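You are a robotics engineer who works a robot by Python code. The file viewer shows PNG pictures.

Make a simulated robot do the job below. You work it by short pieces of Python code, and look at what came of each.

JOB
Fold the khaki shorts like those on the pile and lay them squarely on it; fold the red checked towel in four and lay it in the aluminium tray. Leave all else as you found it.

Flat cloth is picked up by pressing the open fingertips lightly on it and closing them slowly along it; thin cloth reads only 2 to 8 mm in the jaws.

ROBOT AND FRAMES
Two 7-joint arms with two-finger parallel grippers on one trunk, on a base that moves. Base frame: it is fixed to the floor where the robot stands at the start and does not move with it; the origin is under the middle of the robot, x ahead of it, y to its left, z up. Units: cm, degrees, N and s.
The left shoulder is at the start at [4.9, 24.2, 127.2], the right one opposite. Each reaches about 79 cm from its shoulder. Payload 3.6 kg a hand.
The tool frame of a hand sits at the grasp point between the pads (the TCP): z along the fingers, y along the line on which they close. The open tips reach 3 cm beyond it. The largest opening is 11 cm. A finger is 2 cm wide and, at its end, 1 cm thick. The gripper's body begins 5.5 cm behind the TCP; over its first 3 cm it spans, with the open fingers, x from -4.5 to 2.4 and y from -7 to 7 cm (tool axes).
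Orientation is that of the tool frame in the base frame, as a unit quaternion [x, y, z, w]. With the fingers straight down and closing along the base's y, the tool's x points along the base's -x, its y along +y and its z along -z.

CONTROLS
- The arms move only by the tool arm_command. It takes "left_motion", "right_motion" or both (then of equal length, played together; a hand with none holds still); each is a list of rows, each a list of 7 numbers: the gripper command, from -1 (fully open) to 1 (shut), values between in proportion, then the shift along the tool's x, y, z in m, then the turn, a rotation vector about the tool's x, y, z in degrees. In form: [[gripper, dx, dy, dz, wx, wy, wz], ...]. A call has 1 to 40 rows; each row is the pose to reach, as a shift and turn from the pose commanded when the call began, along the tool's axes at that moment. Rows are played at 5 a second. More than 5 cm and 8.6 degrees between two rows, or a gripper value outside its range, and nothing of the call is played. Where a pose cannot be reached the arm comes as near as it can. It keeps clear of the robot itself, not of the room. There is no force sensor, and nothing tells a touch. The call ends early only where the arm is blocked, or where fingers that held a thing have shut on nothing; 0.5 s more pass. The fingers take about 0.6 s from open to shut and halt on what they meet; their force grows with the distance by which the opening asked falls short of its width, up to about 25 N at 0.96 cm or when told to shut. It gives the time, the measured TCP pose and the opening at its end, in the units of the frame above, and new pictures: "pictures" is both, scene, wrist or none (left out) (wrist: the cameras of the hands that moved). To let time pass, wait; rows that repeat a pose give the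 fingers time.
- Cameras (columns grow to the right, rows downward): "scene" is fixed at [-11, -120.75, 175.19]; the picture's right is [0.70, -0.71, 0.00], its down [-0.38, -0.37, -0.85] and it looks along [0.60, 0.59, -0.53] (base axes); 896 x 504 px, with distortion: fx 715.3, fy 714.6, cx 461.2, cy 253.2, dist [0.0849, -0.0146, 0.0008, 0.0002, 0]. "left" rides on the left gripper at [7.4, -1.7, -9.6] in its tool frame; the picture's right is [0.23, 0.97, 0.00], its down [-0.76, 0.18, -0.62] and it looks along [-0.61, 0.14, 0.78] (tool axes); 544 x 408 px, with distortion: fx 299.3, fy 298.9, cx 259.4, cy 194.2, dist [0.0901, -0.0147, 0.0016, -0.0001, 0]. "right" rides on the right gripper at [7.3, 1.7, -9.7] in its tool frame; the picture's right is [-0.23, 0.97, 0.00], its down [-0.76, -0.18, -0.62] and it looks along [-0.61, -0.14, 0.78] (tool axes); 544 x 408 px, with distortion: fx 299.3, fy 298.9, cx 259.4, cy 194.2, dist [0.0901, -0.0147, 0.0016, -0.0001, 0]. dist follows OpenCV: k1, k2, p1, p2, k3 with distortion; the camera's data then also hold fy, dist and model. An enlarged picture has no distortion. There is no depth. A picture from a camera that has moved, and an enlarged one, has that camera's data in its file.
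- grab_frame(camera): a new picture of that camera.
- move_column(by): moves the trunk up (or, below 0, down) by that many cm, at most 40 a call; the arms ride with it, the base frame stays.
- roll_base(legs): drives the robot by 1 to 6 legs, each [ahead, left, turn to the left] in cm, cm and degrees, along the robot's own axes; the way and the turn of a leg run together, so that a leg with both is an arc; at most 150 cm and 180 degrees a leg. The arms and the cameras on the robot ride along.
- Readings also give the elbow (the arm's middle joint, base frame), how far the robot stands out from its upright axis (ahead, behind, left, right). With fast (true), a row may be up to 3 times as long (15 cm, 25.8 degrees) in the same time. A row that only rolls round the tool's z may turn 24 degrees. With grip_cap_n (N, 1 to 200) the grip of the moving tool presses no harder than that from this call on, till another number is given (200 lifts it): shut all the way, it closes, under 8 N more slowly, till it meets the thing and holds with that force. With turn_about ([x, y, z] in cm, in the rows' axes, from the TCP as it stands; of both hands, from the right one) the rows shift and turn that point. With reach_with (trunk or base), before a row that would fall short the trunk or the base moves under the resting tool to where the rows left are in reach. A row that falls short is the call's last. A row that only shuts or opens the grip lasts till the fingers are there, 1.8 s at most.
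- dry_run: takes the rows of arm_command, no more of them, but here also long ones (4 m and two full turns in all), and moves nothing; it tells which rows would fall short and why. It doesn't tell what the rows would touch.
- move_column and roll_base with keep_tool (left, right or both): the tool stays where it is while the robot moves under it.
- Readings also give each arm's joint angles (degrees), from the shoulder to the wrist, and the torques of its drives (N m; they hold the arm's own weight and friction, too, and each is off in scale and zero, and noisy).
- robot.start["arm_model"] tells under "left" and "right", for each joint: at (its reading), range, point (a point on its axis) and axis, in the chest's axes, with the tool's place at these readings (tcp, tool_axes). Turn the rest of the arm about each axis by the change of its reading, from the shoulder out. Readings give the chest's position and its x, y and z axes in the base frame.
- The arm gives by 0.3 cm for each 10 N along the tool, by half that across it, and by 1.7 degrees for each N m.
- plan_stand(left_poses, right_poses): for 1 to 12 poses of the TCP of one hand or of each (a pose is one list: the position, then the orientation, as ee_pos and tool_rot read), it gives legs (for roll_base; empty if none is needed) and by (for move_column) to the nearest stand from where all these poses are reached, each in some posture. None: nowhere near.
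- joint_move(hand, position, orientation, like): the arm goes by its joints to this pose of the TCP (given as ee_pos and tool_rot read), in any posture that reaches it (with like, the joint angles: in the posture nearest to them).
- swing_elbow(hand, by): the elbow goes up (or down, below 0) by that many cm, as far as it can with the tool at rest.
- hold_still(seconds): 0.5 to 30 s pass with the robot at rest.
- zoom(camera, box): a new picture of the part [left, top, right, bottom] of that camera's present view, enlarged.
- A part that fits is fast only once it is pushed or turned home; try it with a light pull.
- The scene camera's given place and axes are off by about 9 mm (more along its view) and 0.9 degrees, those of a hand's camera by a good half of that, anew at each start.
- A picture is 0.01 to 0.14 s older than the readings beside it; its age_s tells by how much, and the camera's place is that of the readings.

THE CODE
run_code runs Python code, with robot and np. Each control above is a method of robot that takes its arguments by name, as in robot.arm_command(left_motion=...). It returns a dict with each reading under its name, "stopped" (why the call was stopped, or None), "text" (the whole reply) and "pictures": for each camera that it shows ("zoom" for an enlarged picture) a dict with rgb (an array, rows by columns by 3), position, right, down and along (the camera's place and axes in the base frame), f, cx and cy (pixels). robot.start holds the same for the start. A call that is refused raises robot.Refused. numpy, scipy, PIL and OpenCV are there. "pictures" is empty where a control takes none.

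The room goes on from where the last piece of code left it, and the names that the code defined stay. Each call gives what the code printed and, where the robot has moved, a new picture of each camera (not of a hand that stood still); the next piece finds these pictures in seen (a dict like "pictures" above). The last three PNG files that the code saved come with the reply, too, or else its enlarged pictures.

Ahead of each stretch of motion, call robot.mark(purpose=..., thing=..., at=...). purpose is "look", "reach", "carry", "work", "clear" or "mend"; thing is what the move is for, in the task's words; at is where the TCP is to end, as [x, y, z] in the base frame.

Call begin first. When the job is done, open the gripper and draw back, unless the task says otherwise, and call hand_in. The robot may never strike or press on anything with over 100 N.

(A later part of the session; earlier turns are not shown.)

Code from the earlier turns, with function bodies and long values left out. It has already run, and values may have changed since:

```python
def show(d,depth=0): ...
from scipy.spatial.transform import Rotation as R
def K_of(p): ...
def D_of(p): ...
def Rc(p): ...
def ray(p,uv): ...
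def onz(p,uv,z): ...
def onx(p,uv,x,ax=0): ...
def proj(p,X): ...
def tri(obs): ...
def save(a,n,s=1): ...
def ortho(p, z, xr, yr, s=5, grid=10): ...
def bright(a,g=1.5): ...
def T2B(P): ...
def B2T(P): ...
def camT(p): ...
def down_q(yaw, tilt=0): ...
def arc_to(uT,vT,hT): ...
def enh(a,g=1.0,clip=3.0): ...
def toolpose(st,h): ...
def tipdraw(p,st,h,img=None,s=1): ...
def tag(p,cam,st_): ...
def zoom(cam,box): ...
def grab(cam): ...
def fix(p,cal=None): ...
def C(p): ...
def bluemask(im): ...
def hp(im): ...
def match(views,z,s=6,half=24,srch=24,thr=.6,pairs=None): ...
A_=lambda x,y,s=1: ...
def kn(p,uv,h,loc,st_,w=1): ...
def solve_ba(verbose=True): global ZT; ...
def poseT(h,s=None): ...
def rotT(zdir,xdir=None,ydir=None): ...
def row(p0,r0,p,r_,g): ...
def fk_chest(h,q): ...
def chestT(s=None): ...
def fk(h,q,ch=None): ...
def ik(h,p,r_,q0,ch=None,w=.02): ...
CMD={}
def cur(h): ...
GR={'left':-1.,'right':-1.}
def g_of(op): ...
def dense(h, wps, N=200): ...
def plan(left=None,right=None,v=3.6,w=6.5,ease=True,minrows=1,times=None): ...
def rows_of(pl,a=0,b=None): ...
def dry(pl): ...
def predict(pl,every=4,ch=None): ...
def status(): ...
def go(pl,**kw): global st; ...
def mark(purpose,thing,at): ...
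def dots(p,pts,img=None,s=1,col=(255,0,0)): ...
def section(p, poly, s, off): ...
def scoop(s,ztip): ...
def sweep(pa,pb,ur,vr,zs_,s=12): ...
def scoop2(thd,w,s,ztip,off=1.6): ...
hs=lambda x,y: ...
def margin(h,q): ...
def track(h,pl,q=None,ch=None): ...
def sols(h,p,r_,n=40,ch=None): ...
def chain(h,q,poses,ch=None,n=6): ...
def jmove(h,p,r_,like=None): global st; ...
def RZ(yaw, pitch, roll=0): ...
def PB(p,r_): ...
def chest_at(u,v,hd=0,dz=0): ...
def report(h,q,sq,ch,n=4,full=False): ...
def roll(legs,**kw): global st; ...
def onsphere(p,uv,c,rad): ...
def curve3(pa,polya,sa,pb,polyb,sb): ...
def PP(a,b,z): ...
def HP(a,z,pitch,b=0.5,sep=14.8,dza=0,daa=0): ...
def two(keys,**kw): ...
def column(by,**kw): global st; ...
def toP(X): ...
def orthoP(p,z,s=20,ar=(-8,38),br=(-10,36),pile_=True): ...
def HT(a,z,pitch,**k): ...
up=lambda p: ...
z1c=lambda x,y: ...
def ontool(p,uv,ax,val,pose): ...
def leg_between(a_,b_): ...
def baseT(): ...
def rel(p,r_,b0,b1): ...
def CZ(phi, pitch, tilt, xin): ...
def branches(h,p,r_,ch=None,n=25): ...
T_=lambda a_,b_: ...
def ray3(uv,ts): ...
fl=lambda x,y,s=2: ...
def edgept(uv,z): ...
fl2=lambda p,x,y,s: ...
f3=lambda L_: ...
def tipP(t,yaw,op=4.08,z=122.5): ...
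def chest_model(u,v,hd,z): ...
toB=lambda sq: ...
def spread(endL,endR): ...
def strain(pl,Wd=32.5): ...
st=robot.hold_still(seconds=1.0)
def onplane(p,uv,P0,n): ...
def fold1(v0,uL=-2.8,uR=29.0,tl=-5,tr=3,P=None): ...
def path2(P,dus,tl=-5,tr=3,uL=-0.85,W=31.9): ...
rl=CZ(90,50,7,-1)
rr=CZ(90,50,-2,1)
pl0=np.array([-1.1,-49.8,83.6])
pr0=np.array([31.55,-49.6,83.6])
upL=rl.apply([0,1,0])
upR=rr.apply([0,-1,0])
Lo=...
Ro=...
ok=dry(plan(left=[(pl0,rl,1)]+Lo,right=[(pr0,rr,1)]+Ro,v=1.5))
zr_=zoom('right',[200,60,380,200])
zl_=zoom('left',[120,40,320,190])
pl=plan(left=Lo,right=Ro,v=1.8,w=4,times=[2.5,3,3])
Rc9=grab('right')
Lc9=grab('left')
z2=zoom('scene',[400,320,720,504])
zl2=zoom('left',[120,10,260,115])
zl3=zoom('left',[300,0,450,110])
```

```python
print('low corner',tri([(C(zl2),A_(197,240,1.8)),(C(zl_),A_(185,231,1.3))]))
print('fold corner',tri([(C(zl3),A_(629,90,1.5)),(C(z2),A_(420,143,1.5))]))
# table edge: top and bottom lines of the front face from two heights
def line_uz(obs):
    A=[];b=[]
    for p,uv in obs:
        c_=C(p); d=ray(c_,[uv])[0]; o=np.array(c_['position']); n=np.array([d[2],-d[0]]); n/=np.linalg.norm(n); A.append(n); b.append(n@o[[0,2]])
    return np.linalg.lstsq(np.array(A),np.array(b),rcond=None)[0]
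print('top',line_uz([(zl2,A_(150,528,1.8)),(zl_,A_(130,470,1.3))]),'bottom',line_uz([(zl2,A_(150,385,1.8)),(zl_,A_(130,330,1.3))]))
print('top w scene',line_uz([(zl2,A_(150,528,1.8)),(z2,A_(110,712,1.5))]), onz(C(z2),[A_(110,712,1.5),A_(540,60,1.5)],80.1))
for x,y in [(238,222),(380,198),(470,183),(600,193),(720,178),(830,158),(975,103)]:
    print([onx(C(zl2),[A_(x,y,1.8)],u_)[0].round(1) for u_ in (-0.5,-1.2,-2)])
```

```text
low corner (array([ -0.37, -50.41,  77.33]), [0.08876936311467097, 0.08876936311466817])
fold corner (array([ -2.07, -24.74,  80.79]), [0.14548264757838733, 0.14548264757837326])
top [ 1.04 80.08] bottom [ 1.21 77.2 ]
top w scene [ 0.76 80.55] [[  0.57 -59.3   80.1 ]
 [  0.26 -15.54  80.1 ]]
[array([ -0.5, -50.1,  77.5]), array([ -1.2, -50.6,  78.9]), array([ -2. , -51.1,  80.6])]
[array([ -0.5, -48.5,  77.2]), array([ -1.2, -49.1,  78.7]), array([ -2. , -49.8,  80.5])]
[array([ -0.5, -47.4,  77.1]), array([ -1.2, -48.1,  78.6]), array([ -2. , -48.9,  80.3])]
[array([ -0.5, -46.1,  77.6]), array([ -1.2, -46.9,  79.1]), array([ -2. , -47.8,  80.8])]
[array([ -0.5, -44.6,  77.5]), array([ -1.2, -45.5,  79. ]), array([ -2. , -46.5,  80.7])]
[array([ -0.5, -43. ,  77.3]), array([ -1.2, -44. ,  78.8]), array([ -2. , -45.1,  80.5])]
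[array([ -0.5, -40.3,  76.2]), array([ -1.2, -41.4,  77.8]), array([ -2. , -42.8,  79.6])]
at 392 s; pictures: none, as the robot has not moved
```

```python
def tipTCP(P,r_,op,side):
    # TCP for which the pad tip edge of the lower finger is at P; side=+1 if the lower finger is the +y one
    return np.array(P,float)-r_.apply([0,side*op/2,3])
rRg=RZ(3,-40,0); rLg=RZ(-5,-10,180)
Rq=[(tipTCP((-6,-48.6,73),rRg,5,1),rRg),(tipTCP((0.4,-48.6,77.6),rRg,5,1),rRg),((-2.7,-48.6,80),RZ(3,-10,0)),((-2,-48.6,92),RZ(0,15,0))]
Lq=[((-9,-26.5,79.5),rLg),((-2.7,-26.8,80.4),rLg),((-2,-26.8,92),RZ(0,15,180))]
print(robot.plan_stand(left_poses=toB(Lq),right_poses=toB(Rq))['text'])
for b in [(-58,-60,10),(-58,-58,20),(-54,-62,25),(-62,-56,10),(-55,-55,15)]:
    ch=chest_model(*b,111); print(b)
    for h,sq in(('left',Lq),('right',Rq)):
        print(' ',h); branches(h,sq[1][0],sq[1][1],ch,n=10)
```

```text
legs: [[-15.0, 15.0, 0.0], [0.0, 0.0, -15.0]]
by: -40.0
(-58, -60, 10)
  left
   (np.float64(-1.0),) 4
       [ 35.  43. -58.  90. -81. -45.  61.] [-45. -13.  89.]
       [ 52.  47. -84.  90. -64. -61.  67.] [-41. -11.  93.]
   (np.float64(1.0),) 5
       [  17.   25.  -22.   90.   39.   18. -113.] [-50. -21.  82.]
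       [ 15.  18. -13.  90.   4.  14. -83.] [-50. -25.  81.]
  right
(-58, -58, 20)
  left
   (np.float64(-1.0),) 3
       [ 39.  26. -56.  81. -95. -33.  59.] [-48. -16.  85.]
       [ 20.  -7.  -2.  81. 117. -28. 162.] [-49. -33.  80.]
   (np.float64(1.0),) 3
       [  29.   18.  -37.   81.   42.   19. -118.] [-49. -21.  82.]
       [ 24.   8. -22.  81. -15.  14. -70.] [-50. -26.  81.]
  right
   (np.float64(-1.0),) 6
       [  47.    3.  -91.   46.  -36. -132.   86.] [-24. -70.  85.]
       [  49.    3.  -96.   46.  -29. -135.   89.] [-24. -70.  85.]
   (np.float64(1.0),) 3
       [  24.  -15.  -13.   46.  -11.   93. -153.] [-35. -66.  82.]
       [  23.  -20.   -1.   46.  -24.   92. -147.] [-36. -65.  82.]
(-54, -62, 25)
  left
   (np.float64(-1.0),) 2
       [ 41.  30. -61.  83. -98. -34.  66.] [-48. -17.  86.]
       [  38.   29.  -56.   83. -105.  -30.   68.] [-48. -18.  86.]
   (np.float64(1.0),) 4
       [  33.   25.  -46.   83.   47.   23. -117.] [-49. -21.  84.]
       [ 23.  12. -24.  83. -25.  17. -58.] [-50. -28.  81.]
  right
   (np.float64(-1.0),) 3
       [  38.    2.  -77.   50.  -52. -129.   78.] [-22. -72.  83.]
       [  34.    1.  -66.   50.  -67. -122.   74.] [-24. -72.  82.]
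   (np.float64(1.0),) 5
       [  20.  -14.  -21.   50.   -5.   98. -163.] [-32. -69.  81.]
       [  21.  -12.  -24.   50.   -1.   99. -165.] [-32. -70.  81.]
(-62, -56, 10)
  left
   (np.float64(-1.0),) 4
       [ 52.  38. -79.  83. -65. -56.  61.] [-42. -11.  91.]
       [ 35.  32. -51.  83. -87. -37.  55.] [-47. -14.  86.]
   (np.float64(1.0),) 2
       [  66.   38. -101.   83.   91.   70. -149.] [-39. -10.  95.]
       [  24.  -22.   26.   83. -104.   46.  -33.] [-46. -39.  82.]
  right
(-55, -55, 15)
  left
   (np.float64(-1.0),) 3
       [ 23.  28. -42.  94. -96. -29.  48.] [-48. -15.  83.]
       [ 11.   4. -12.  94. 145. -14. 137.] [-50. -27.  79.]
   (np.float64(1.0),) 6
       [  16.   19.  -28.   94.   48.   17. -129.] [-49. -20.  81.]
       [  15.   15.  -24.   94.   34.   14. -116.] [-50. -21.  80.]
  right
   (np.float64(-1.0),) 1
       [  28.   -1.  -54.   53.  -93. -104.   73.] [-30. -71.  81.]
   (np.float64(1.0),) 6
       [  19.  -11.  -26.   53.   -3.   92. -156.] [-35. -67.  81.]
       [  17.  -17.  -13.   53.  -17.   89. -148.] [-37. -65.  81.]
at 392 s; pictures: scene
```

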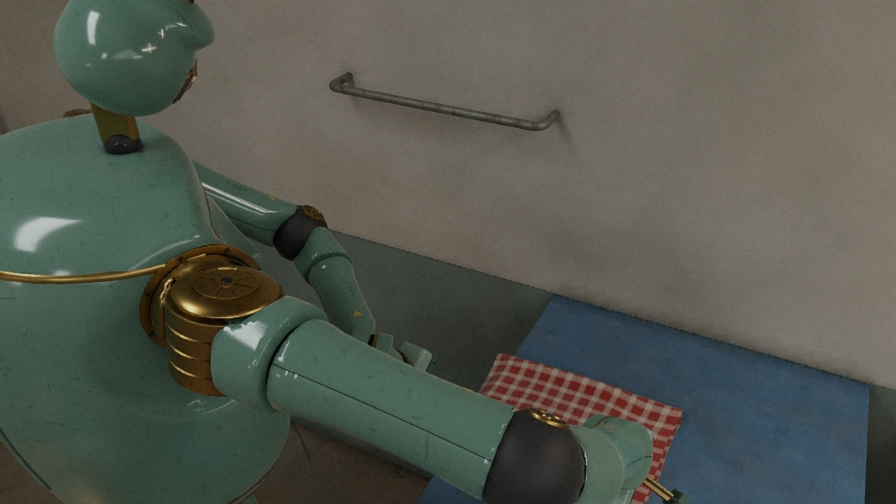

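```python
b0=baseT()
for b in [(-58,-60,15),(-56,-64,25),(-52,-68,30),(-56,-70,30),(-50,-74,38),(-54,-76,38),(-60,-66,25)]:
    tr_=lambda sq:[rel(p,r_,b,b0) for p,r_ in sq]
    print(b,robot.plan_stand(left_poses=toB(tr_(Lq)),right_poses=toB(tr_(Rq)))['text'].replace('\n',' '))
```

```text
(-58, -60, 15) legs: [[-7.5, 0.0, 0.0]] by: -40.0
(-56, -64, 25) legs: [[-7.5, 0.0, 0.0]] by: -40.0
(-52, -68, 30) legs: [[-7.5, 0.0, 0.0]] by: -40.0
(-56, -70, 30) legs: [[-7.5, 0.0, 0.0]] by: -40.0
(-50, -74, 38) legs: [[-7.5, 0.0, 0.0]] by: -40.0
(-54, -76, 38) legs: [] by: -40.0
(-60, -66, 25) legs: [] by: -40.0
at 392 s; pictures: scene
```

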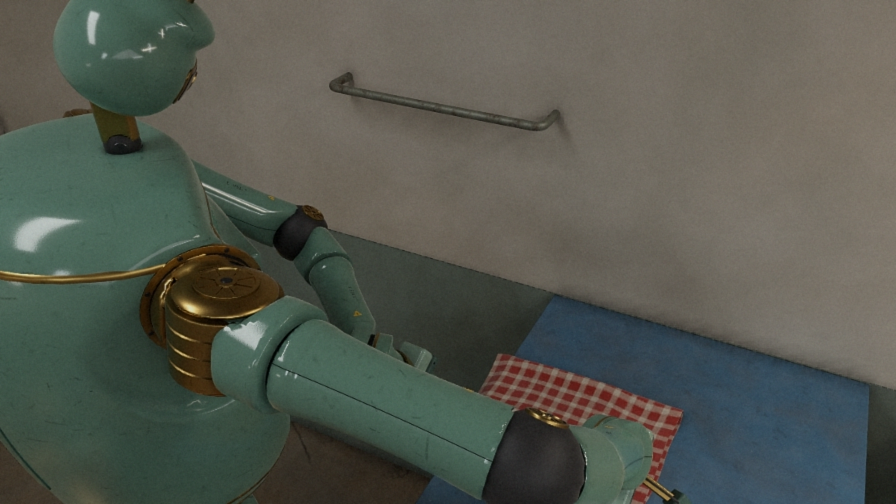

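```python
for yaw,be in [(3,-30),(15,-30),(15,-40),(25,-35),(3,-20)]:
    rRg=RZ(yaw,be,0)
    Rq=[(tipTCP((-4,-48.6,75.5),rRg,5,1),rRg),(tipTCP((0.3,-48.6,77.4),rRg,5,1),rRg),((-2.7,-48.6,80),RZ(yaw,-10,0)),((-2,-48.6,92),RZ(0,15,0))]
    for b in [(-56,-62,22),(-60,-64,25),(-52,-70,33)]:
        tr_=lambda sq:[rel(p,r_,b,b0) for p,r_ in sq]
        print(yaw,be,b,robot.plan_stand(left_poses=toB(tr_(Lq)),right_poses=toB(tr_(Rq)))['text'].replace('\n',' '))
```

```text
3 -30 (-56, -62, 22) legs: [[-7.5, 7.5, 0.0]] by: -30.0
3 -30 (-60, -64, 25) legs: [] by: -40.0
3 -30 (-52, -70, 33) legs: [[-7.5, 0.0, 0.0]] by: -40.0
15 -30 (-56, -62, 22) legs: [[-7.5, 0.0, 0.0]] by: -30.0
15 -30 (-60, -64, 25) legs: [] by: -40.0
15 -30 (-52, -70, 33) legs: [[-7.5, 0.0, 0.0]] by: -40.0
15 -40 (-56, -62, 22) legs: [[-7.5, 0.0, 0.0]] by: -40.0
15 -40 (-60, -64, 25) legs: [] by: -40.0
15 -40 (-52, -70, 33) legs: [[-7.5, 0.0, 0.0]] by: -40.0
25 -35 (-56, -62, 22) legs: [[-7.5, 0.0, 0.0]] by: -30.0
25 -35 (-60, -64, 25) legs: [] by: -40.0
25 -35 (-52, -70, 33) legs: [[-7.5, 0.0, 0.0]] by: -40.0
3 -20 (-56, -62, 22) legs: [] by: -40.0
3 -20 (-60, -64, 25) legs: [] by: -40.0
3 -20 (-52, -70, 33) legs: [[-7.5, 0.0, 0.0]] by: -40.0
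at 392 s; pictures: scene
```

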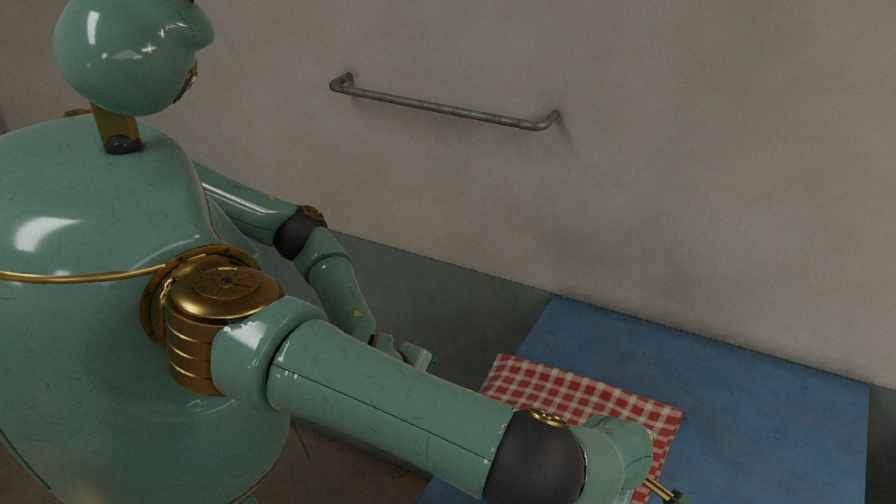

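```python
b1=(-63,-63,21)
lg=arc_to(*b1); print(lg)
for t in (.25,.5,.75,1):
    th=np.radians(lg[2]*t); d=np.array([[np.sin(th)/th,-(1-np.cos(th))/th],[(1-np.cos(th))/th,np.sin(th)/th]])@np.array(lg[:2])*t
    h=np.radians(b0[2]); pos=np.array(b0[:2])+np.array([[np.cos(h),-np.sin(h)],[np.sin(h),np.cos(h)]])@d; bb=(pos[0],pos[1],b0[2]+lg[2]*t)
    print(np.round(bb,0),rel(*poseT('left'),b0,bb)[0].round(0),rel(*poseT('right'),b0,bb)[0].round(0))
mark('reach','side edge of the red checked towel',rel(*poseT('right'),b0,b1)[0])
roll([lg]); status()
```

```text
[-17.115583632630344, 36.4958558710657, -41.8]
[-37. -77.  52.] [ -8. -55.  93.] [ 24. -62.  93.]
[-46. -74.  42.] [-14. -57.  93.] [ 16. -70.  93.]
[-55. -69.  31.] [-20. -59.  93.] [  7. -76.  93.]
[-63. -63.  21.] [-27. -59.  93.] [ -3. -81.  93.]
stopped None
left p [-26.26 -59.93  92.57] z [ 0.5   0.3  -0.81] x [-0.62  0.78 -0.1 ] open 3.84 elbow [-42. -38. 113.] q [  58.   -9. -103.   87.   63. -120.   74.] dev None
right p [ -2.95 -82.56  93.1 ] z [ 0.4   0.41 -0.82] x [ 0.69 -0.73 -0.03] open 4.13 elbow [ -28. -105.  127.] q [  83.   65. -121.   90. -104.   18.   94.] dev None
base [-63.06 -62.78] hd 20.0 chest [-61.05 -62.27 131.55] bow 3.3 [-42.9, 33.4] [54.0, 30.0, 30.0, 58.0] t 395.0
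at 395 s; pictures: scene, right, left
```

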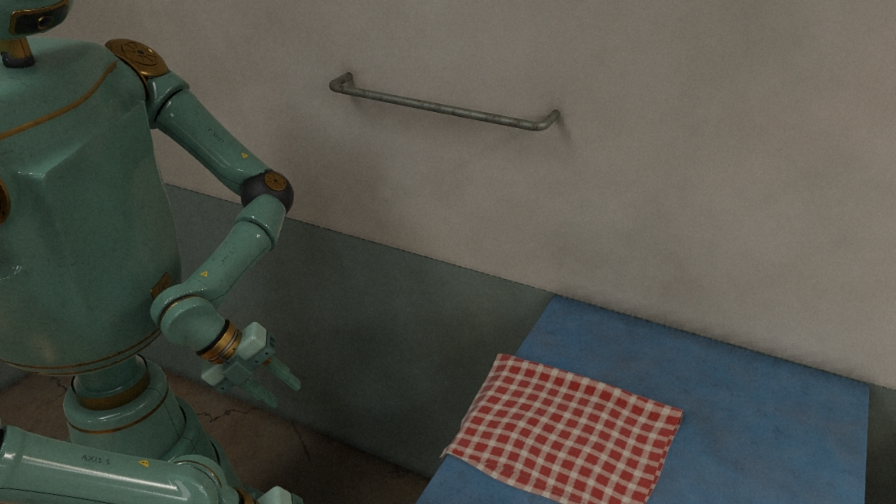

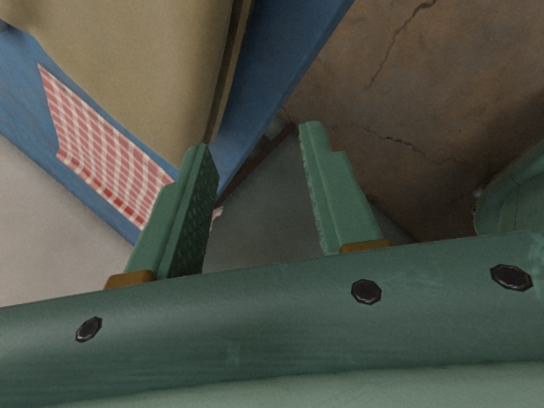

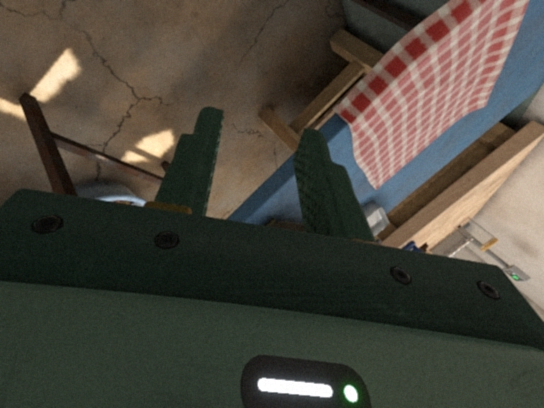

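```python
Sf=zoom('scene',[420,330,700,504]); save(bright(ortho(C(Sf),80.6,(-8,40),(-58,-18),18,5),1.7),'o.png')
rRg=RZ(10,-32,0); rLg=RZ(-3,-10,180)
preR=tipTCP((-8,-50,73.5),rRg,5,1); preL=np.array([-12,-26.5,79.5]); print(preR)
pl=plan(right=[((-9,-68,98),RZ(28,15,0),g_of(4.6)),(preR+[0,0,30],rRg,g_of(5))],left=[((-20,-42,101),RZ(12,22,180),g_of(4.6)),(preL+[0,0,30],rLg,g_of(5))],v=3.8,w=7.5)
predict(pl,4); ok=dry(pl)
```

```text
[-11.81 -50.67  74.03]
left 0 [  59.   -7. -104.   89.   62. -120.   73.] elbow [-42. -37. 114.] err 0.0 0.0
left 4 [  73.   11. -116.  108.   42. -111.   65.] elbow [-41. -26. 120.] err 0.0 0.0
left 8 [  88.   24. -132.  110.   10.  -93.   66.] elbow [-44. -19. 127.] err 0.0 0.0
left 12 [  93.   30. -140.   96.  -20.  -83.   83.] elbow [-46. -16. 129.] err 0.0 0.0
left 14 [  92.   30. -141.   90.  -27.  -83.   90.] elbow [-46. -16. 129.] err 0.0 0.0
right 0 [  79.   66. -116.   92. -117.   18.  106.] elbow [ -28. -105.  127.] err 0.0 0.1
right 4 [  -3.   21.   -2.  109. -164.   46.   70.] elbow [-47. -95. 102.] err 0.1 0.5
right 8 [  -6.   -9.   -1.  105. -160.    9.   55.] elbow [-55. -80. 101.] err 0.0 0.0
right 12 [   4.  -18.  -10.   77. -156.  -45.   67.] elbow [-51. -74. 102.] err 0.0 0.0
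right 14 [  11.  -21.   -9.   65. -154.  -61.   72.] elbow [-49. -71. 103.] err 0.0 0.0
15 rows: right hand would fall short: row 7, 8, 9, 10, 11, 12, 13, 14, 15 (row 7: the arm would meet the robot's body; short by 0.7 cm and 2.0 degrees; the last pose is in reach with the trunk moved by -15.0 cm; with reach_with the robot looks for a place from which the rows are in reach)
at 395 s; pictures: scene, o.png
```

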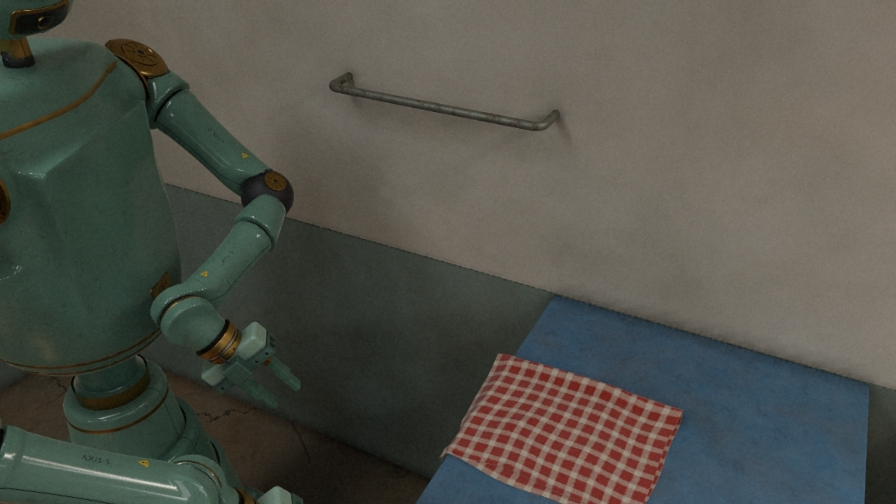

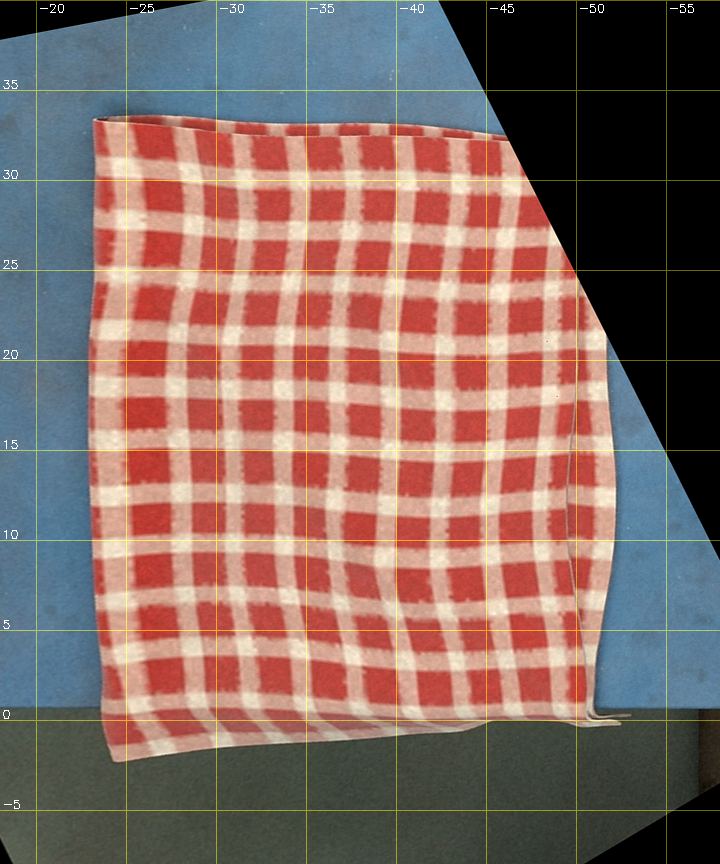

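```python
qR=np.array(st['right_joint angles']); qL=np.array(st['left_joint angles'])
tR=(np.array([-10,-58,112.]),RZ(22,-18,0)); tL=(preL+[0,0,30],rLg)
qRt,e,ea=ik('right',tR[0],tR[1],np.array([70,25,-110,80,-70,-90,90.]),None,w=.005); print(qRt.round(),e,ea,fk('right',qRt)[2][3].round())
qLt,e,ea=ik('left',tL[0],tL[1],np.array([80,25,-120,90,-30,-80,80.]),None,w=.005); print(qLt.round(),e,ea,fk('left',qLt)[2][3].round())
def jpath(h,q0,q1,tgt,g1,n=6):
    p0_,r0_=poseT(h); f0=fk(h,q0); out=[]
    for t in np.linspace(0,1,n+1)[1:]:
        P,Rr,_=fk(h,q0*(1-t)+q1*t); out.append((P+(p0_-f0[0])*(1-t),Rr,GR[h]*(1-t)+g1*t))
    out[-1]=(tgt[0],tgt[1],g1); return out
Rw=jpath('right',qR,qRt,tR,g_of(5)); Lw=jpath('left',qL,qLt,tL,g_of(5))
print([w[0].round(0) for w in Rw]); print([w[0].round(0) for w in Lw])
pl=plan(left=Lw,right=Rw,v=3.8,w=7.5); predict(pl,4); ok=dry(pl)
```

```text
[  61.   36. -101.  108.  -24. -102.   53.] 0.004083688096062101 0.016835552698822257 [-24. -92. 117.]
[  86.   36. -129.   90.  -36.  -74.   81.] 0.0008349228458912912 0.003642028865969518 [-49. -14. 126.]
[array([ -4., -72.,  96.]), array([ -5., -65., 101.]), array([ -6., -60., 105.]), array([ -7., -58., 109.]), array([ -8., -57., 111.]), array([-10., -58., 112.])]
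[array([-20., -53.,  94.]), array([-16., -46.,  96.]), array([-12., -40., 100.]), array([-11., -35., 104.]), array([-11., -30., 107.]), array([-12., -26., 110.])]
left 0 [  59.   -8. -104.   87.   61. -119.   73.] elbow [-42. -37. 114.] err 0.0 0.0
left 4 [  66.    1. -111.   88.   41. -108.   77.] elbow [-41. -32. 116.] err 0.0 0.0
left 8 [  76.   11. -122.   88.   17.  -98.   83.] elbow [-41. -25. 121.] err 0.0 0.0
left 12 [  89.   22. -138.   89.   -9.  -90.   91.] elbow [-43. -19. 127.] err 0.0 0.0
left 15 [  95.   27. -147.   90.  -23.  -87.   95.] elbow [-45. -17. 130.] err 0.0 0.0
right 0 [  83.   64. -120.   90. -104.   15.   95.] elbow [ -27. -105.  127.] err 0.0 0.0
right 4 [  61.   60.  -92.   94. -110.    1.   95.] elbow [ -28. -103.  122.] err 0.0 0.3
right 8 [  23.   41.  -41.   99. -126.    0.   82.] elbow [-35. -98. 109.] err 0.0 0.0
right 12 [   6.    5.  -15.  105. -147.   -0.   64.] elbow [-46. -85. 100.] err 0.0 0.0
right 15 [  -0.  -13.   -8.  108. -157.   -3.   54.] elbow [-53. -77. 101.] err 0.0 0.0
16 rows: right hand would fall short: row 15, 16 (row 15: the arm would meet the robot's body; short by 0.8 cm and 5.0 degrees; the last pose is in reach with the trunk moved by -5.0 cm; with reach_with the robot looks for a place from which the rows are in reach)
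at 395 s; pictures: scene
```

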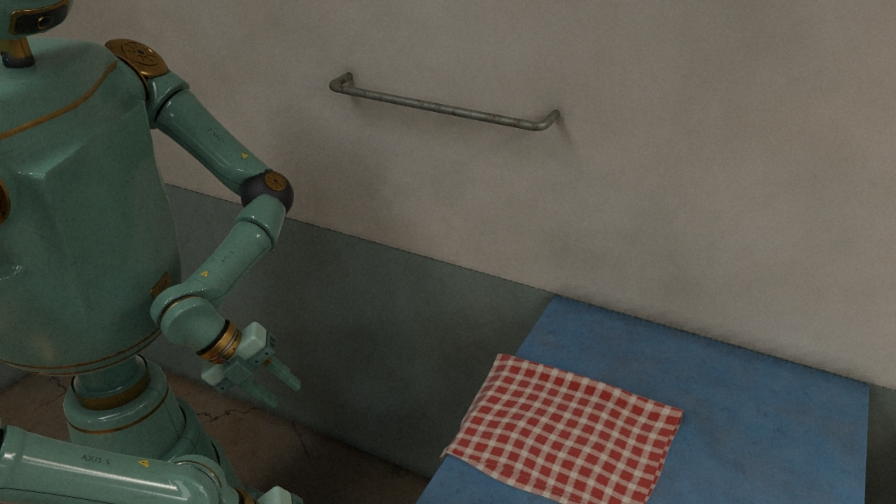

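```python
for p_,r_ in [((-10,-58,112),RZ(22,-18,0)),((-5,-58,115),RZ(22,-18,0)),((-4,-58,116),RZ(25,-10,0)),((-6,-60,114),RZ(30,-15,0))]:
    print(p_,robot.plan_stand(right_poses=toB([(np.array(p_,float),r_)]))['text'].replace('\n',' '))
    qRt,e,ea=ik('right',np.array(p_,float),r_,np.array([60,30,-100,100,-30,-95,55.]),None,w=.005); print('  ',qRt.round(),fk('right',qRt)[2].round()[3:])
```

```text
(-10, -58, 112) legs: [] by: -10.0
   [  59.   36.  -98.  108.  -27. -100.   51.] [[-25. -92. 116.]
 [-24. -83. 112.]
 [-27. -65. 106.]
 [-22. -63. 108.]]
(-5, -58, 115) legs: [] by: 0.0
   [ 66.  38. -97. 104. -24. -92.  50.] [[-23. -92. 119.]
 [-21. -83. 115.]
 [-22. -65. 109.]
 [-17. -63. 111.]]
(-4, -58, 116) legs: [] by: 0.0
   [ 71.  41. -98. 108. -16. -84.  45.] [[-23. -93. 122.]
 [-20. -85. 118.]
 [-21. -66. 113.]
 [-16. -64. 114.]]
(-6, -60, 114) legs: [] by: 0.0
   [  69.   45. -103.  109.  -30.  -84.   54.] [[-24. -96. 121.]
 [-21. -87. 116.]
 [-22. -69. 109.]
 [-17. -67. 111.]]
at 395 s; pictures: scene
```

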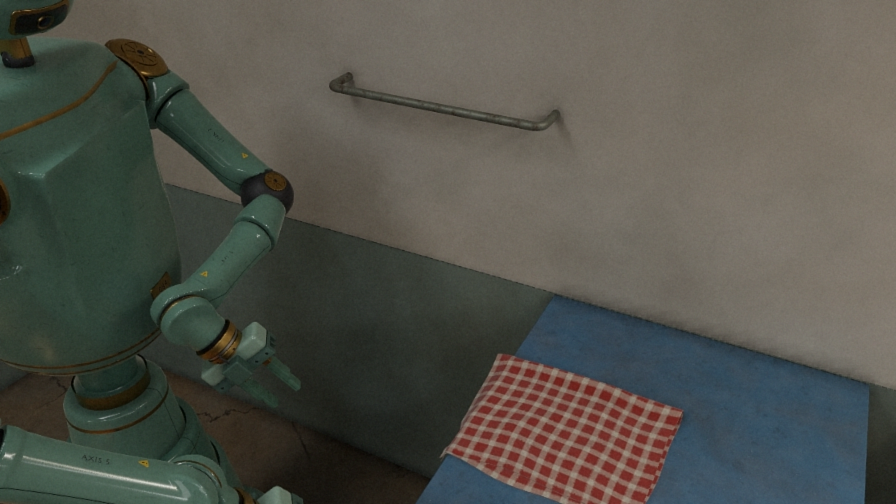

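```python
mark('reach','side edge of the red checked towel',preL)
pl=plan(left=[((-18,-44,99),RZ(12,22,180),g_of(4.6)),(preL+[0,0,30],rLg,g_of(5))],v=3.8,w=7.5)
if dry(pl): go(pl)
tR=(np.array([-6,-59,114.]),RZ(26,-15,0))
mark('reach','side edge of the red checked towel',tR[0]-[0,0,30])
jmove('right',tR[0],tR[1],like=[67,41,-100,106,-25,-88,52])
status()
Rq=[(tipTCP((-4,-48.6,75.5),rRg,5,1),rRg),(tipTCP((0.3,-48.6,77.4),rRg,5,1),rRg),((-2.7,-48.6,80),RZ(10,-10,0)),((-2,-48.6,92),RZ(0,15,0))]
print(robot.plan_stand(left_poses=toB(Lq),right_poses=toB(Rq))['text'])
```

```text
14 rows: every row is in reach
None
left p [-12.09 -26.48 109.47] z [ 0.98 -0.05  0.17] x [0.05 1.   0.  ] open 5.04 elbow [-50. -14. 125.] q [  82.   38. -124.   90.  -39.  -71.   78.] dev [-0.09  0.02 -0.03]
right p [ -6.   -58.91 113.94] z [0.87 0.43 0.26] x [ 0.44 -0.9  -0.  ] open 4.13 elbow [-22. -93. 122.] q [  74.   40. -110.  108.  -20.  -94.   58.] dev None
base [-63.04 -62.79] hd 20.0 chest [-61.1  -62.19 131.6 ] bow 3.3 [-42.9, 33.4] [64.0, 30.0, 49.0, 49.0] t 402.0
legs: []
by: -40.0
at 402 s; pictures: scene, right, left
```

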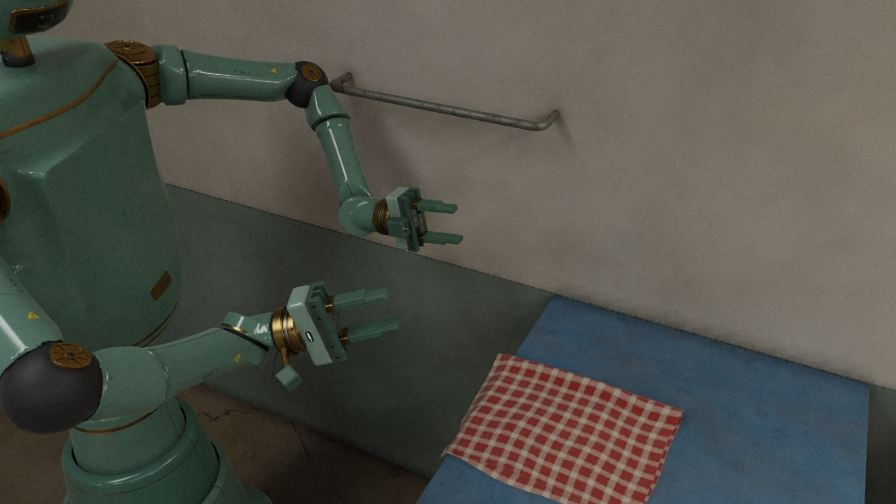

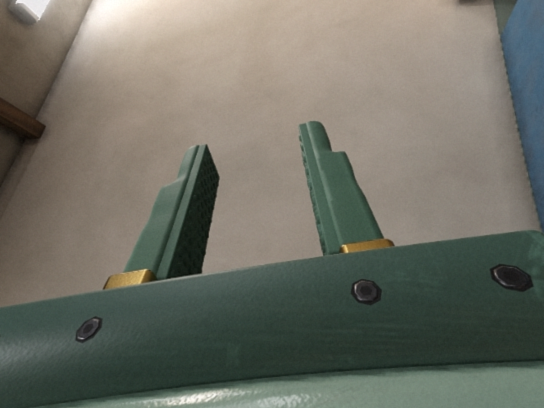

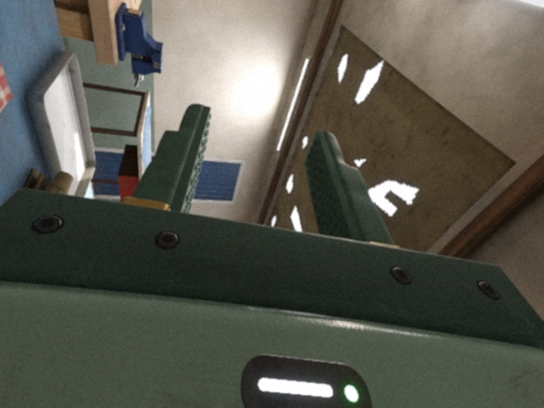

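```python
zz=zoom('scene',[260,40,400,130]); save(bright(zz['rgb'],1.6),'z.png')
qL=np.array(st['left_joint angles']); P_,R_,pts=fk('left',qL); print(pts.round(1), B2T(st['left_elbow']))
S_=pts[1]; E_=B2T(st['left_elbow']); Wr=pts[5]; ax=(Wr-S_)/np.linalg.norm(Wr-S_)
print('rail end',onx(C(zz),[(455,262),(520,215)],-6.7,1), onx(C(zz),[(520,215)],0,1))
for a_ in range(-60,61,15):
    e_=S_+R.from_rotvec(ax*np.radians(a_)).apply(E_-S_); print(a_,e_.round(1),'to rail %.1f'%np.hypot(np.hypot(e_[1]+6.7,e_[2]-121.8),max(0,-50-e_[0])))
```

```text
[[-65.2 -45.2 131.5]
 [-67.6 -38.8 131.5]
 [-62.7 -30.9 130.1]
 [-49.5 -14.  125. ]
 [-42.5 -16.  118.7]
 [-30.8 -25.6 106.1]
 [-25.4 -25.8 107.1]] [-49.56 -14.02 125.01]
rail end [[-49.58  -6.7  121.96]
 [-46.37  -6.7  124.26]] [[-51.39   0.   121.35]]
-60 [-58.9 -18.8 109. ] to rail 19.7
-45 [-57.3 -15.9 112.8] to rail 14.8
-30 [-55.2 -14.1 116.9] to rail 10.3
-15 [-52.5 -13.4 121. ] to rail 7.2
0 [-49.6 -14.  125. ] to rail 8.0
15 [-46.5 -15.8 128.5] to rail 11.3
30 [-43.5 -18.7 131.3] to rail 15.3
45 [-40.9 -22.5 133.2] to rail 19.5
60 [-38.7 -26.9 134. ] to rail 23.6
at 402 s; pictures: z.png
```

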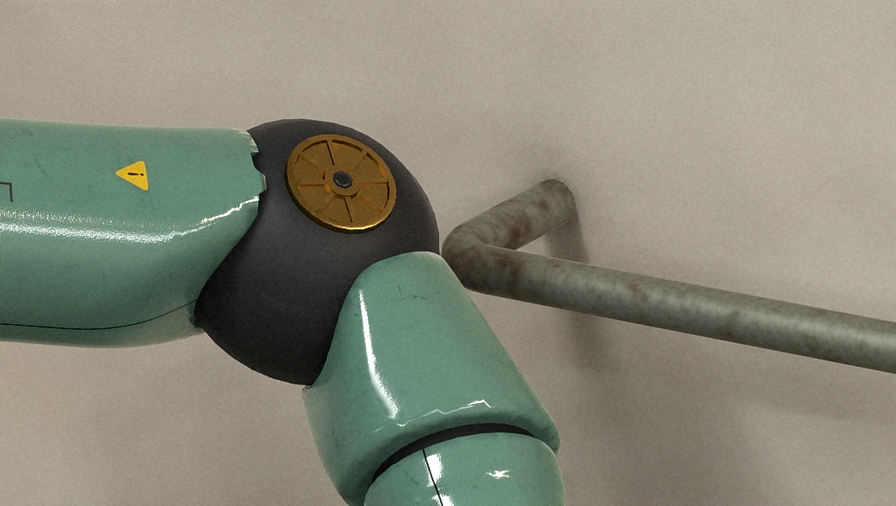

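```python
st=robot.swing_elbow(hand='left',by=6.5); print(st['stopped'],B2T(st['left_elbow']).round(1)); CMD.clear()
if B2T(st['left_elbow'])[1]<-17:
    column(-30)
status()
```

```text
None [-45.6 -16.5 129.4]
left p [-12.08 -26.51 109.48] z [ 0.98 -0.05  0.17] x [0.05 1.   0.  ] open 5.04 elbow [-46. -16. 129.] q [  94.   29. -144.   90.  -25.  -85.   92.] dev None
right p [ -5.97 -59.06 113.99] z [0.87 0.42 0.26] x [ 0.44 -0.9  -0.01] open 4.13 elbow [-22. -93. 122.] q [  74.   40. -110.  108.  -20.  -94.   58.] dev None
base [-63.05 -62.8 ] hd 20.0 chest [-61.05 -62.24 131.51] bow 3.3 [-42.9, 33.4] [64.0, 30.0, 45.0, 49.0] t 402.9
at 403 s; pictures: scene
```

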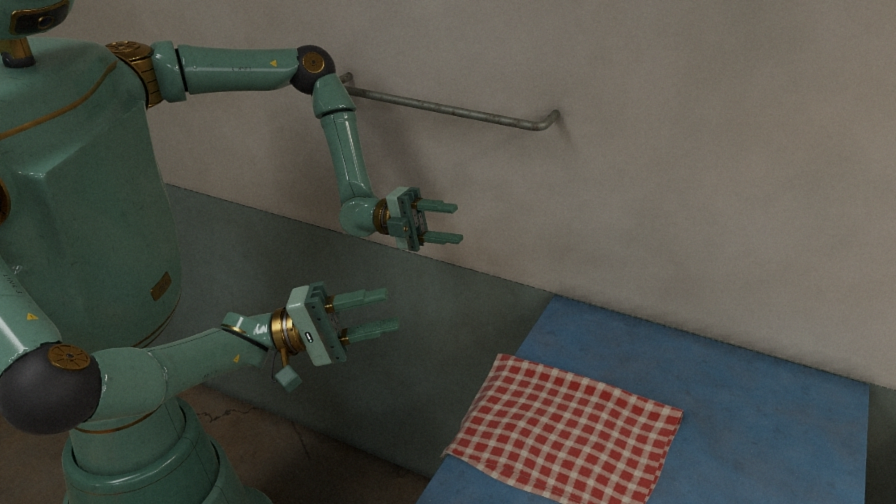

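```python
bb=baseT(); pL,rL=poseT('left')
for dp in ([0,0,0],[4,-2,0]):
    q=np.array(st['left_joint angles'])
    for dz in range(0,31,3):
        ch=chest_model(bb[0],bb[1],bb[2],131.5-dz); q,e,ea=ik('left',pL+dp-[0,0,dz],rL,q,ch,w=.01); e_=fk('left',q,ch)[2][3]
        print(dz,e_.round(1),'gap %.1f'%(np.hypot(e_[1]+6.7,e_[2]-121.8)-5.6),q.round())
```

```text
0 [-45.6 -16.4 129.4] gap 6.7 [  94.   29. -144.   90.  -25.  -85.   92.]
3 [-45.1 -15.8 126.4] gap 4.6 [  95.   29. -144.   92.  -25.  -86.   91.]
6 [-44.7 -15.1 123.3] gap 3.0 [  97.   30. -144.   95.  -25.  -87.   90.]
9 [-44.3 -14.5 120.3] gap 2.4 [  98.   31. -143.   97.  -25.  -88.   89.]
12 [-43.9 -13.9 117.2] gap 2.9 [  99.   32. -143.   99.  -25.  -89.   88.]
15 [-43.4 -13.3 114.2] gap 4.5 [ 101.   33. -143.  101.  -25.  -90.   87.]
18 [-43.  -12.7 111.1] gap 6.7 [ 102.   34. -143.  103.  -25.  -91.   86.]
21 [-42.5 -12.  107.9] gap 9.2 [ 103.   35. -143.  105.  -25.  -92.   85.]
24 [-42.1 -11.4 104.8] gap 12.0 [ 104.   36. -143.  107.  -25.  -93.   84.]
27 [-41.6 -10.8 101.6] gap 15.0 [ 106.   37. -143.  109.  -25.  -94.   83.]
30 [-41.1 -10.2  98.5] gap 18.0 [ 107.   38. -143.  111.  -25.  -95.   82.]
0 [-43.1 -19.2 128.6] gap 8.6 [  92.   22. -142.   82.  -23.  -81.   92.]
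3 [-42.7 -18.5 125.6] gap 6.8 [  94.   23. -142.   84.  -22.  -82.   91.]
6 [-42.2 -17.8 122.7] gap 5.5 [  95.   24. -141.   87.  -22.  -83.   90.]
9 [-41.7 -17.1 119.7] gap 5.1 [  97.   25. -141.   89.  -22.  -84.   88.]
12 [-41.3 -16.5 116.7] gap 5.4 [  98.   26. -141.   91.  -22.  -85.   87.]
15 [-40.8 -15.8 113.6] gap 6.7 [  99.   27. -141.   93.  -22.  -86.   87.]
18 [-40.3 -15.2 110.6] gap 8.5 [ 101.   28. -140.   95.  -22.  -87.   86.]
21 [-39.8 -14.5 107.5] gap 10.7 [ 102.   29. -140.   98.  -21.  -89.   84.]
24 [-39.3 -13.8 104.4] gap 13.2 [ 103.   30. -140.  100.  -21.  -90.   83.]
27 [-38.8 -13.1 101.2] gap 16.0 [ 105.   30. -140.  102.  -21.  -91.   82.]
30 [-38.3 -12.5  98.1] gap 18.8 [ 106.   31. -139.  104.  -21.  -92.   81.]
at 403 s; pictures: none, as the robot has not moved
```

```python
mark('reach','side edge of the red checked towel',(-8,-29,79.5))
pl=plan(left=[((-8,-29,109.5),rLg,g_of(5))],v=2.0)
if dry(pl): go(pl)
e_=B2T(st['left_elbow']); print(e_)
if e_[1]<-18: column(-30)
status()
```

```text
5 rows: every row is in reach
[-44.62 -18.05 126.71]
stopped None
left p [ -8.05 -28.97  79.58] z [ 0.98 -0.05  0.17] x [0.05 1.   0.  ] open 5.04 elbow [-51. -13.  81.] q [ 52.  42. -64. 107. -55. -42.  33.] dev None
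right p [ -5.95 -58.98  84.05] z [0.87 0.42 0.26] x [ 0.44 -0.9  -0.  ] open 4.13 elbow [-28. -95.  77.] q [ 33.  40. -52. 127. -49. -64.  16.] dev None
base [-63.05 -62.8 ] hd 20.0 chest [-51.5  -58.71 101.53] bow 19.9 [-12.9, 63.4] [67.0, 30.0, 50.0, 50.0] t 408.6
at 409 s; pictures: scene, right, left
```

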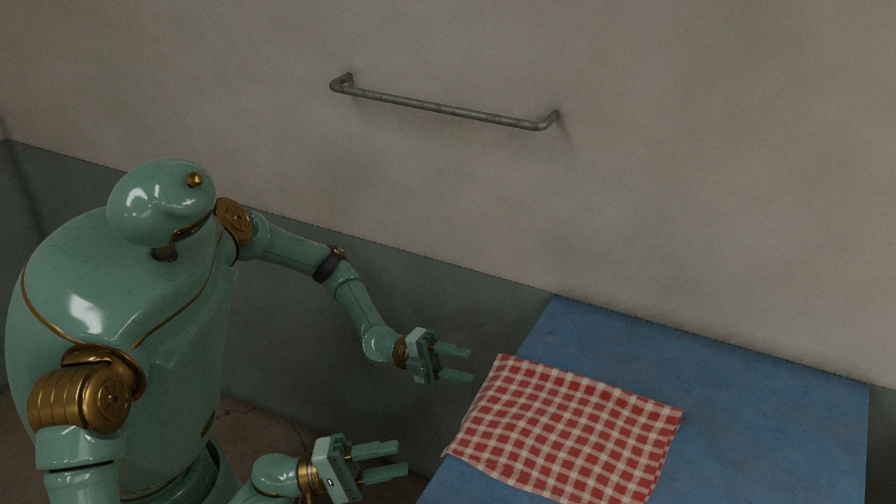

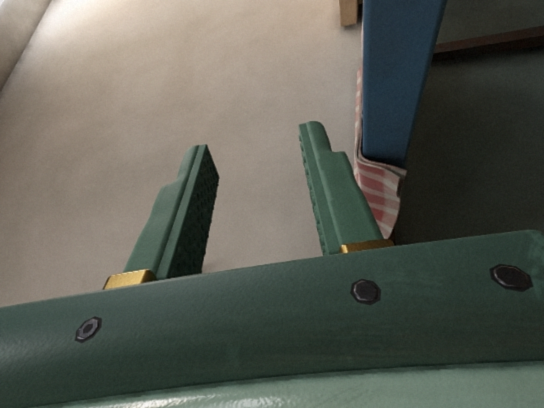

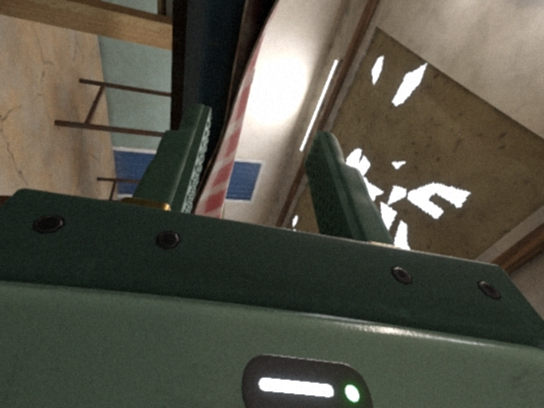

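```python
Ra1=grab('right'); La1=grab('left')
zr1=zoom('right',[320,120,440,245]); save(np.ascontiguousarray(np.rot90(enh(bright(zr1['rgb'],2.2)),-1)),'zr.png',1.8)
pts=[(0.7,v_,z_) for v_ in(-62,-56,-50) for z_ in(80.1,77.2)]+[(-0.37,-50.41,77.33),(-2.07,-24.74,80.79)]
save(dots(zr1,pts,enh(bright(zr1['rgb'],2.2)),1.8,(255,255,0)),'d1.png')
pts=[(0.7,v_,z_) for v_ in(-24,-30,-40) for z_ in(80.1,77.2)]+[(-0.37,-50.41,77.33),(-2.07,-24.74,80.79)]
save(dots(La1,pts,enh(bright(La1['rgb'],1.8)),2,(255,255,0)),'d2.png')
Rq=[(tipTCP((-3.5,-48.6,75.3),rRg,5,1),rRg,0),(tipTCP((0.3,-48.6,77.4),rRg,5,1),rRg,0),((-2.7,-48.6,80),RZ(10,-10,0),1),((-2,-48.6,92),RZ(5,15,0),1),((-2,-48.6,108),RZ(5,40,0),1)]
Lq=[((-6,-27,79.8),rLg,0),((-2.7,-26.8,80.4),rLg,0),((-2.7,-26.8,80.5),rLg,1),((-2,-26.8,92),RZ(0,15,180),1),((-2,-26.8,108),RZ(0,40,180),1)]
pl=plan(left=Lq,right=Rq); dry(pl); predict(pl,3)
```

```text
19 rows: every row is in reach
left 0 [ 52.  42. -64. 107. -56. -42.  33.] elbow [-51. -13.  81.] err 0.0 0.0
left 3 [ 54.  42. -63. 103. -58. -39.  36.] elbow [-50. -12.  81.] err 0.0 0.0
left 6 [ 59.  37. -64.  95. -58. -36.  36.] elbow [-47. -13.  81.] err 0.0 0.0
left 9 [ 62.  39. -66.  98. -46. -37.  28.] elbow [-47. -12.  83.] err 0.0 0.0
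left 12 [ 92.  45. -80. 111.  20. -53.  -0.] elbow [-43.  -9.  94.] err 0.0 0.0
left 15 [116.  42. -82. 105.  70. -68. -17.] elbow [-41.  -9. 104.] err 0.0 0.0
left 18 [128.  35. -80.  90.  98. -83. -27.] elbow [-39. -12. 110.] err 0.0 0.0
right 0 [ 33.  36. -54. 122. -55. -66.  19.] elbow [-29. -93.  75.] err 0.0 0.0
right 3 [ 36.  12. -61.  88. -79. -83.  40.] elbow [-31. -81.  72.] err 0.0 0.0
right 6 [ 41.  11. -57.  89. -71. -79.  32.] elbow [-29. -80.  72.] err 0.0 0.0
right 9 [ 40.   8. -51. 103. -45. -78.   5.] elbow [-29. -79.  72.] err 0.0 0.0
right 12 [ 46.  -8. -37. 114. -16. -99. -24.] elbow [-29. -70.  74.] err 0.0 0.0
right 15 [  66.  -23.  -24.  110.   10. -135.  -23.] elbow [-25. -61.  83.] err 0.0 0.1
right 18 [  86.  -23.  -17.   98.   42. -164.    1.] elbow [-21. -59.  92.] err 1.5 3.9
at 409 s; pictures: scene, zr.png, d1.png, d2.png
```

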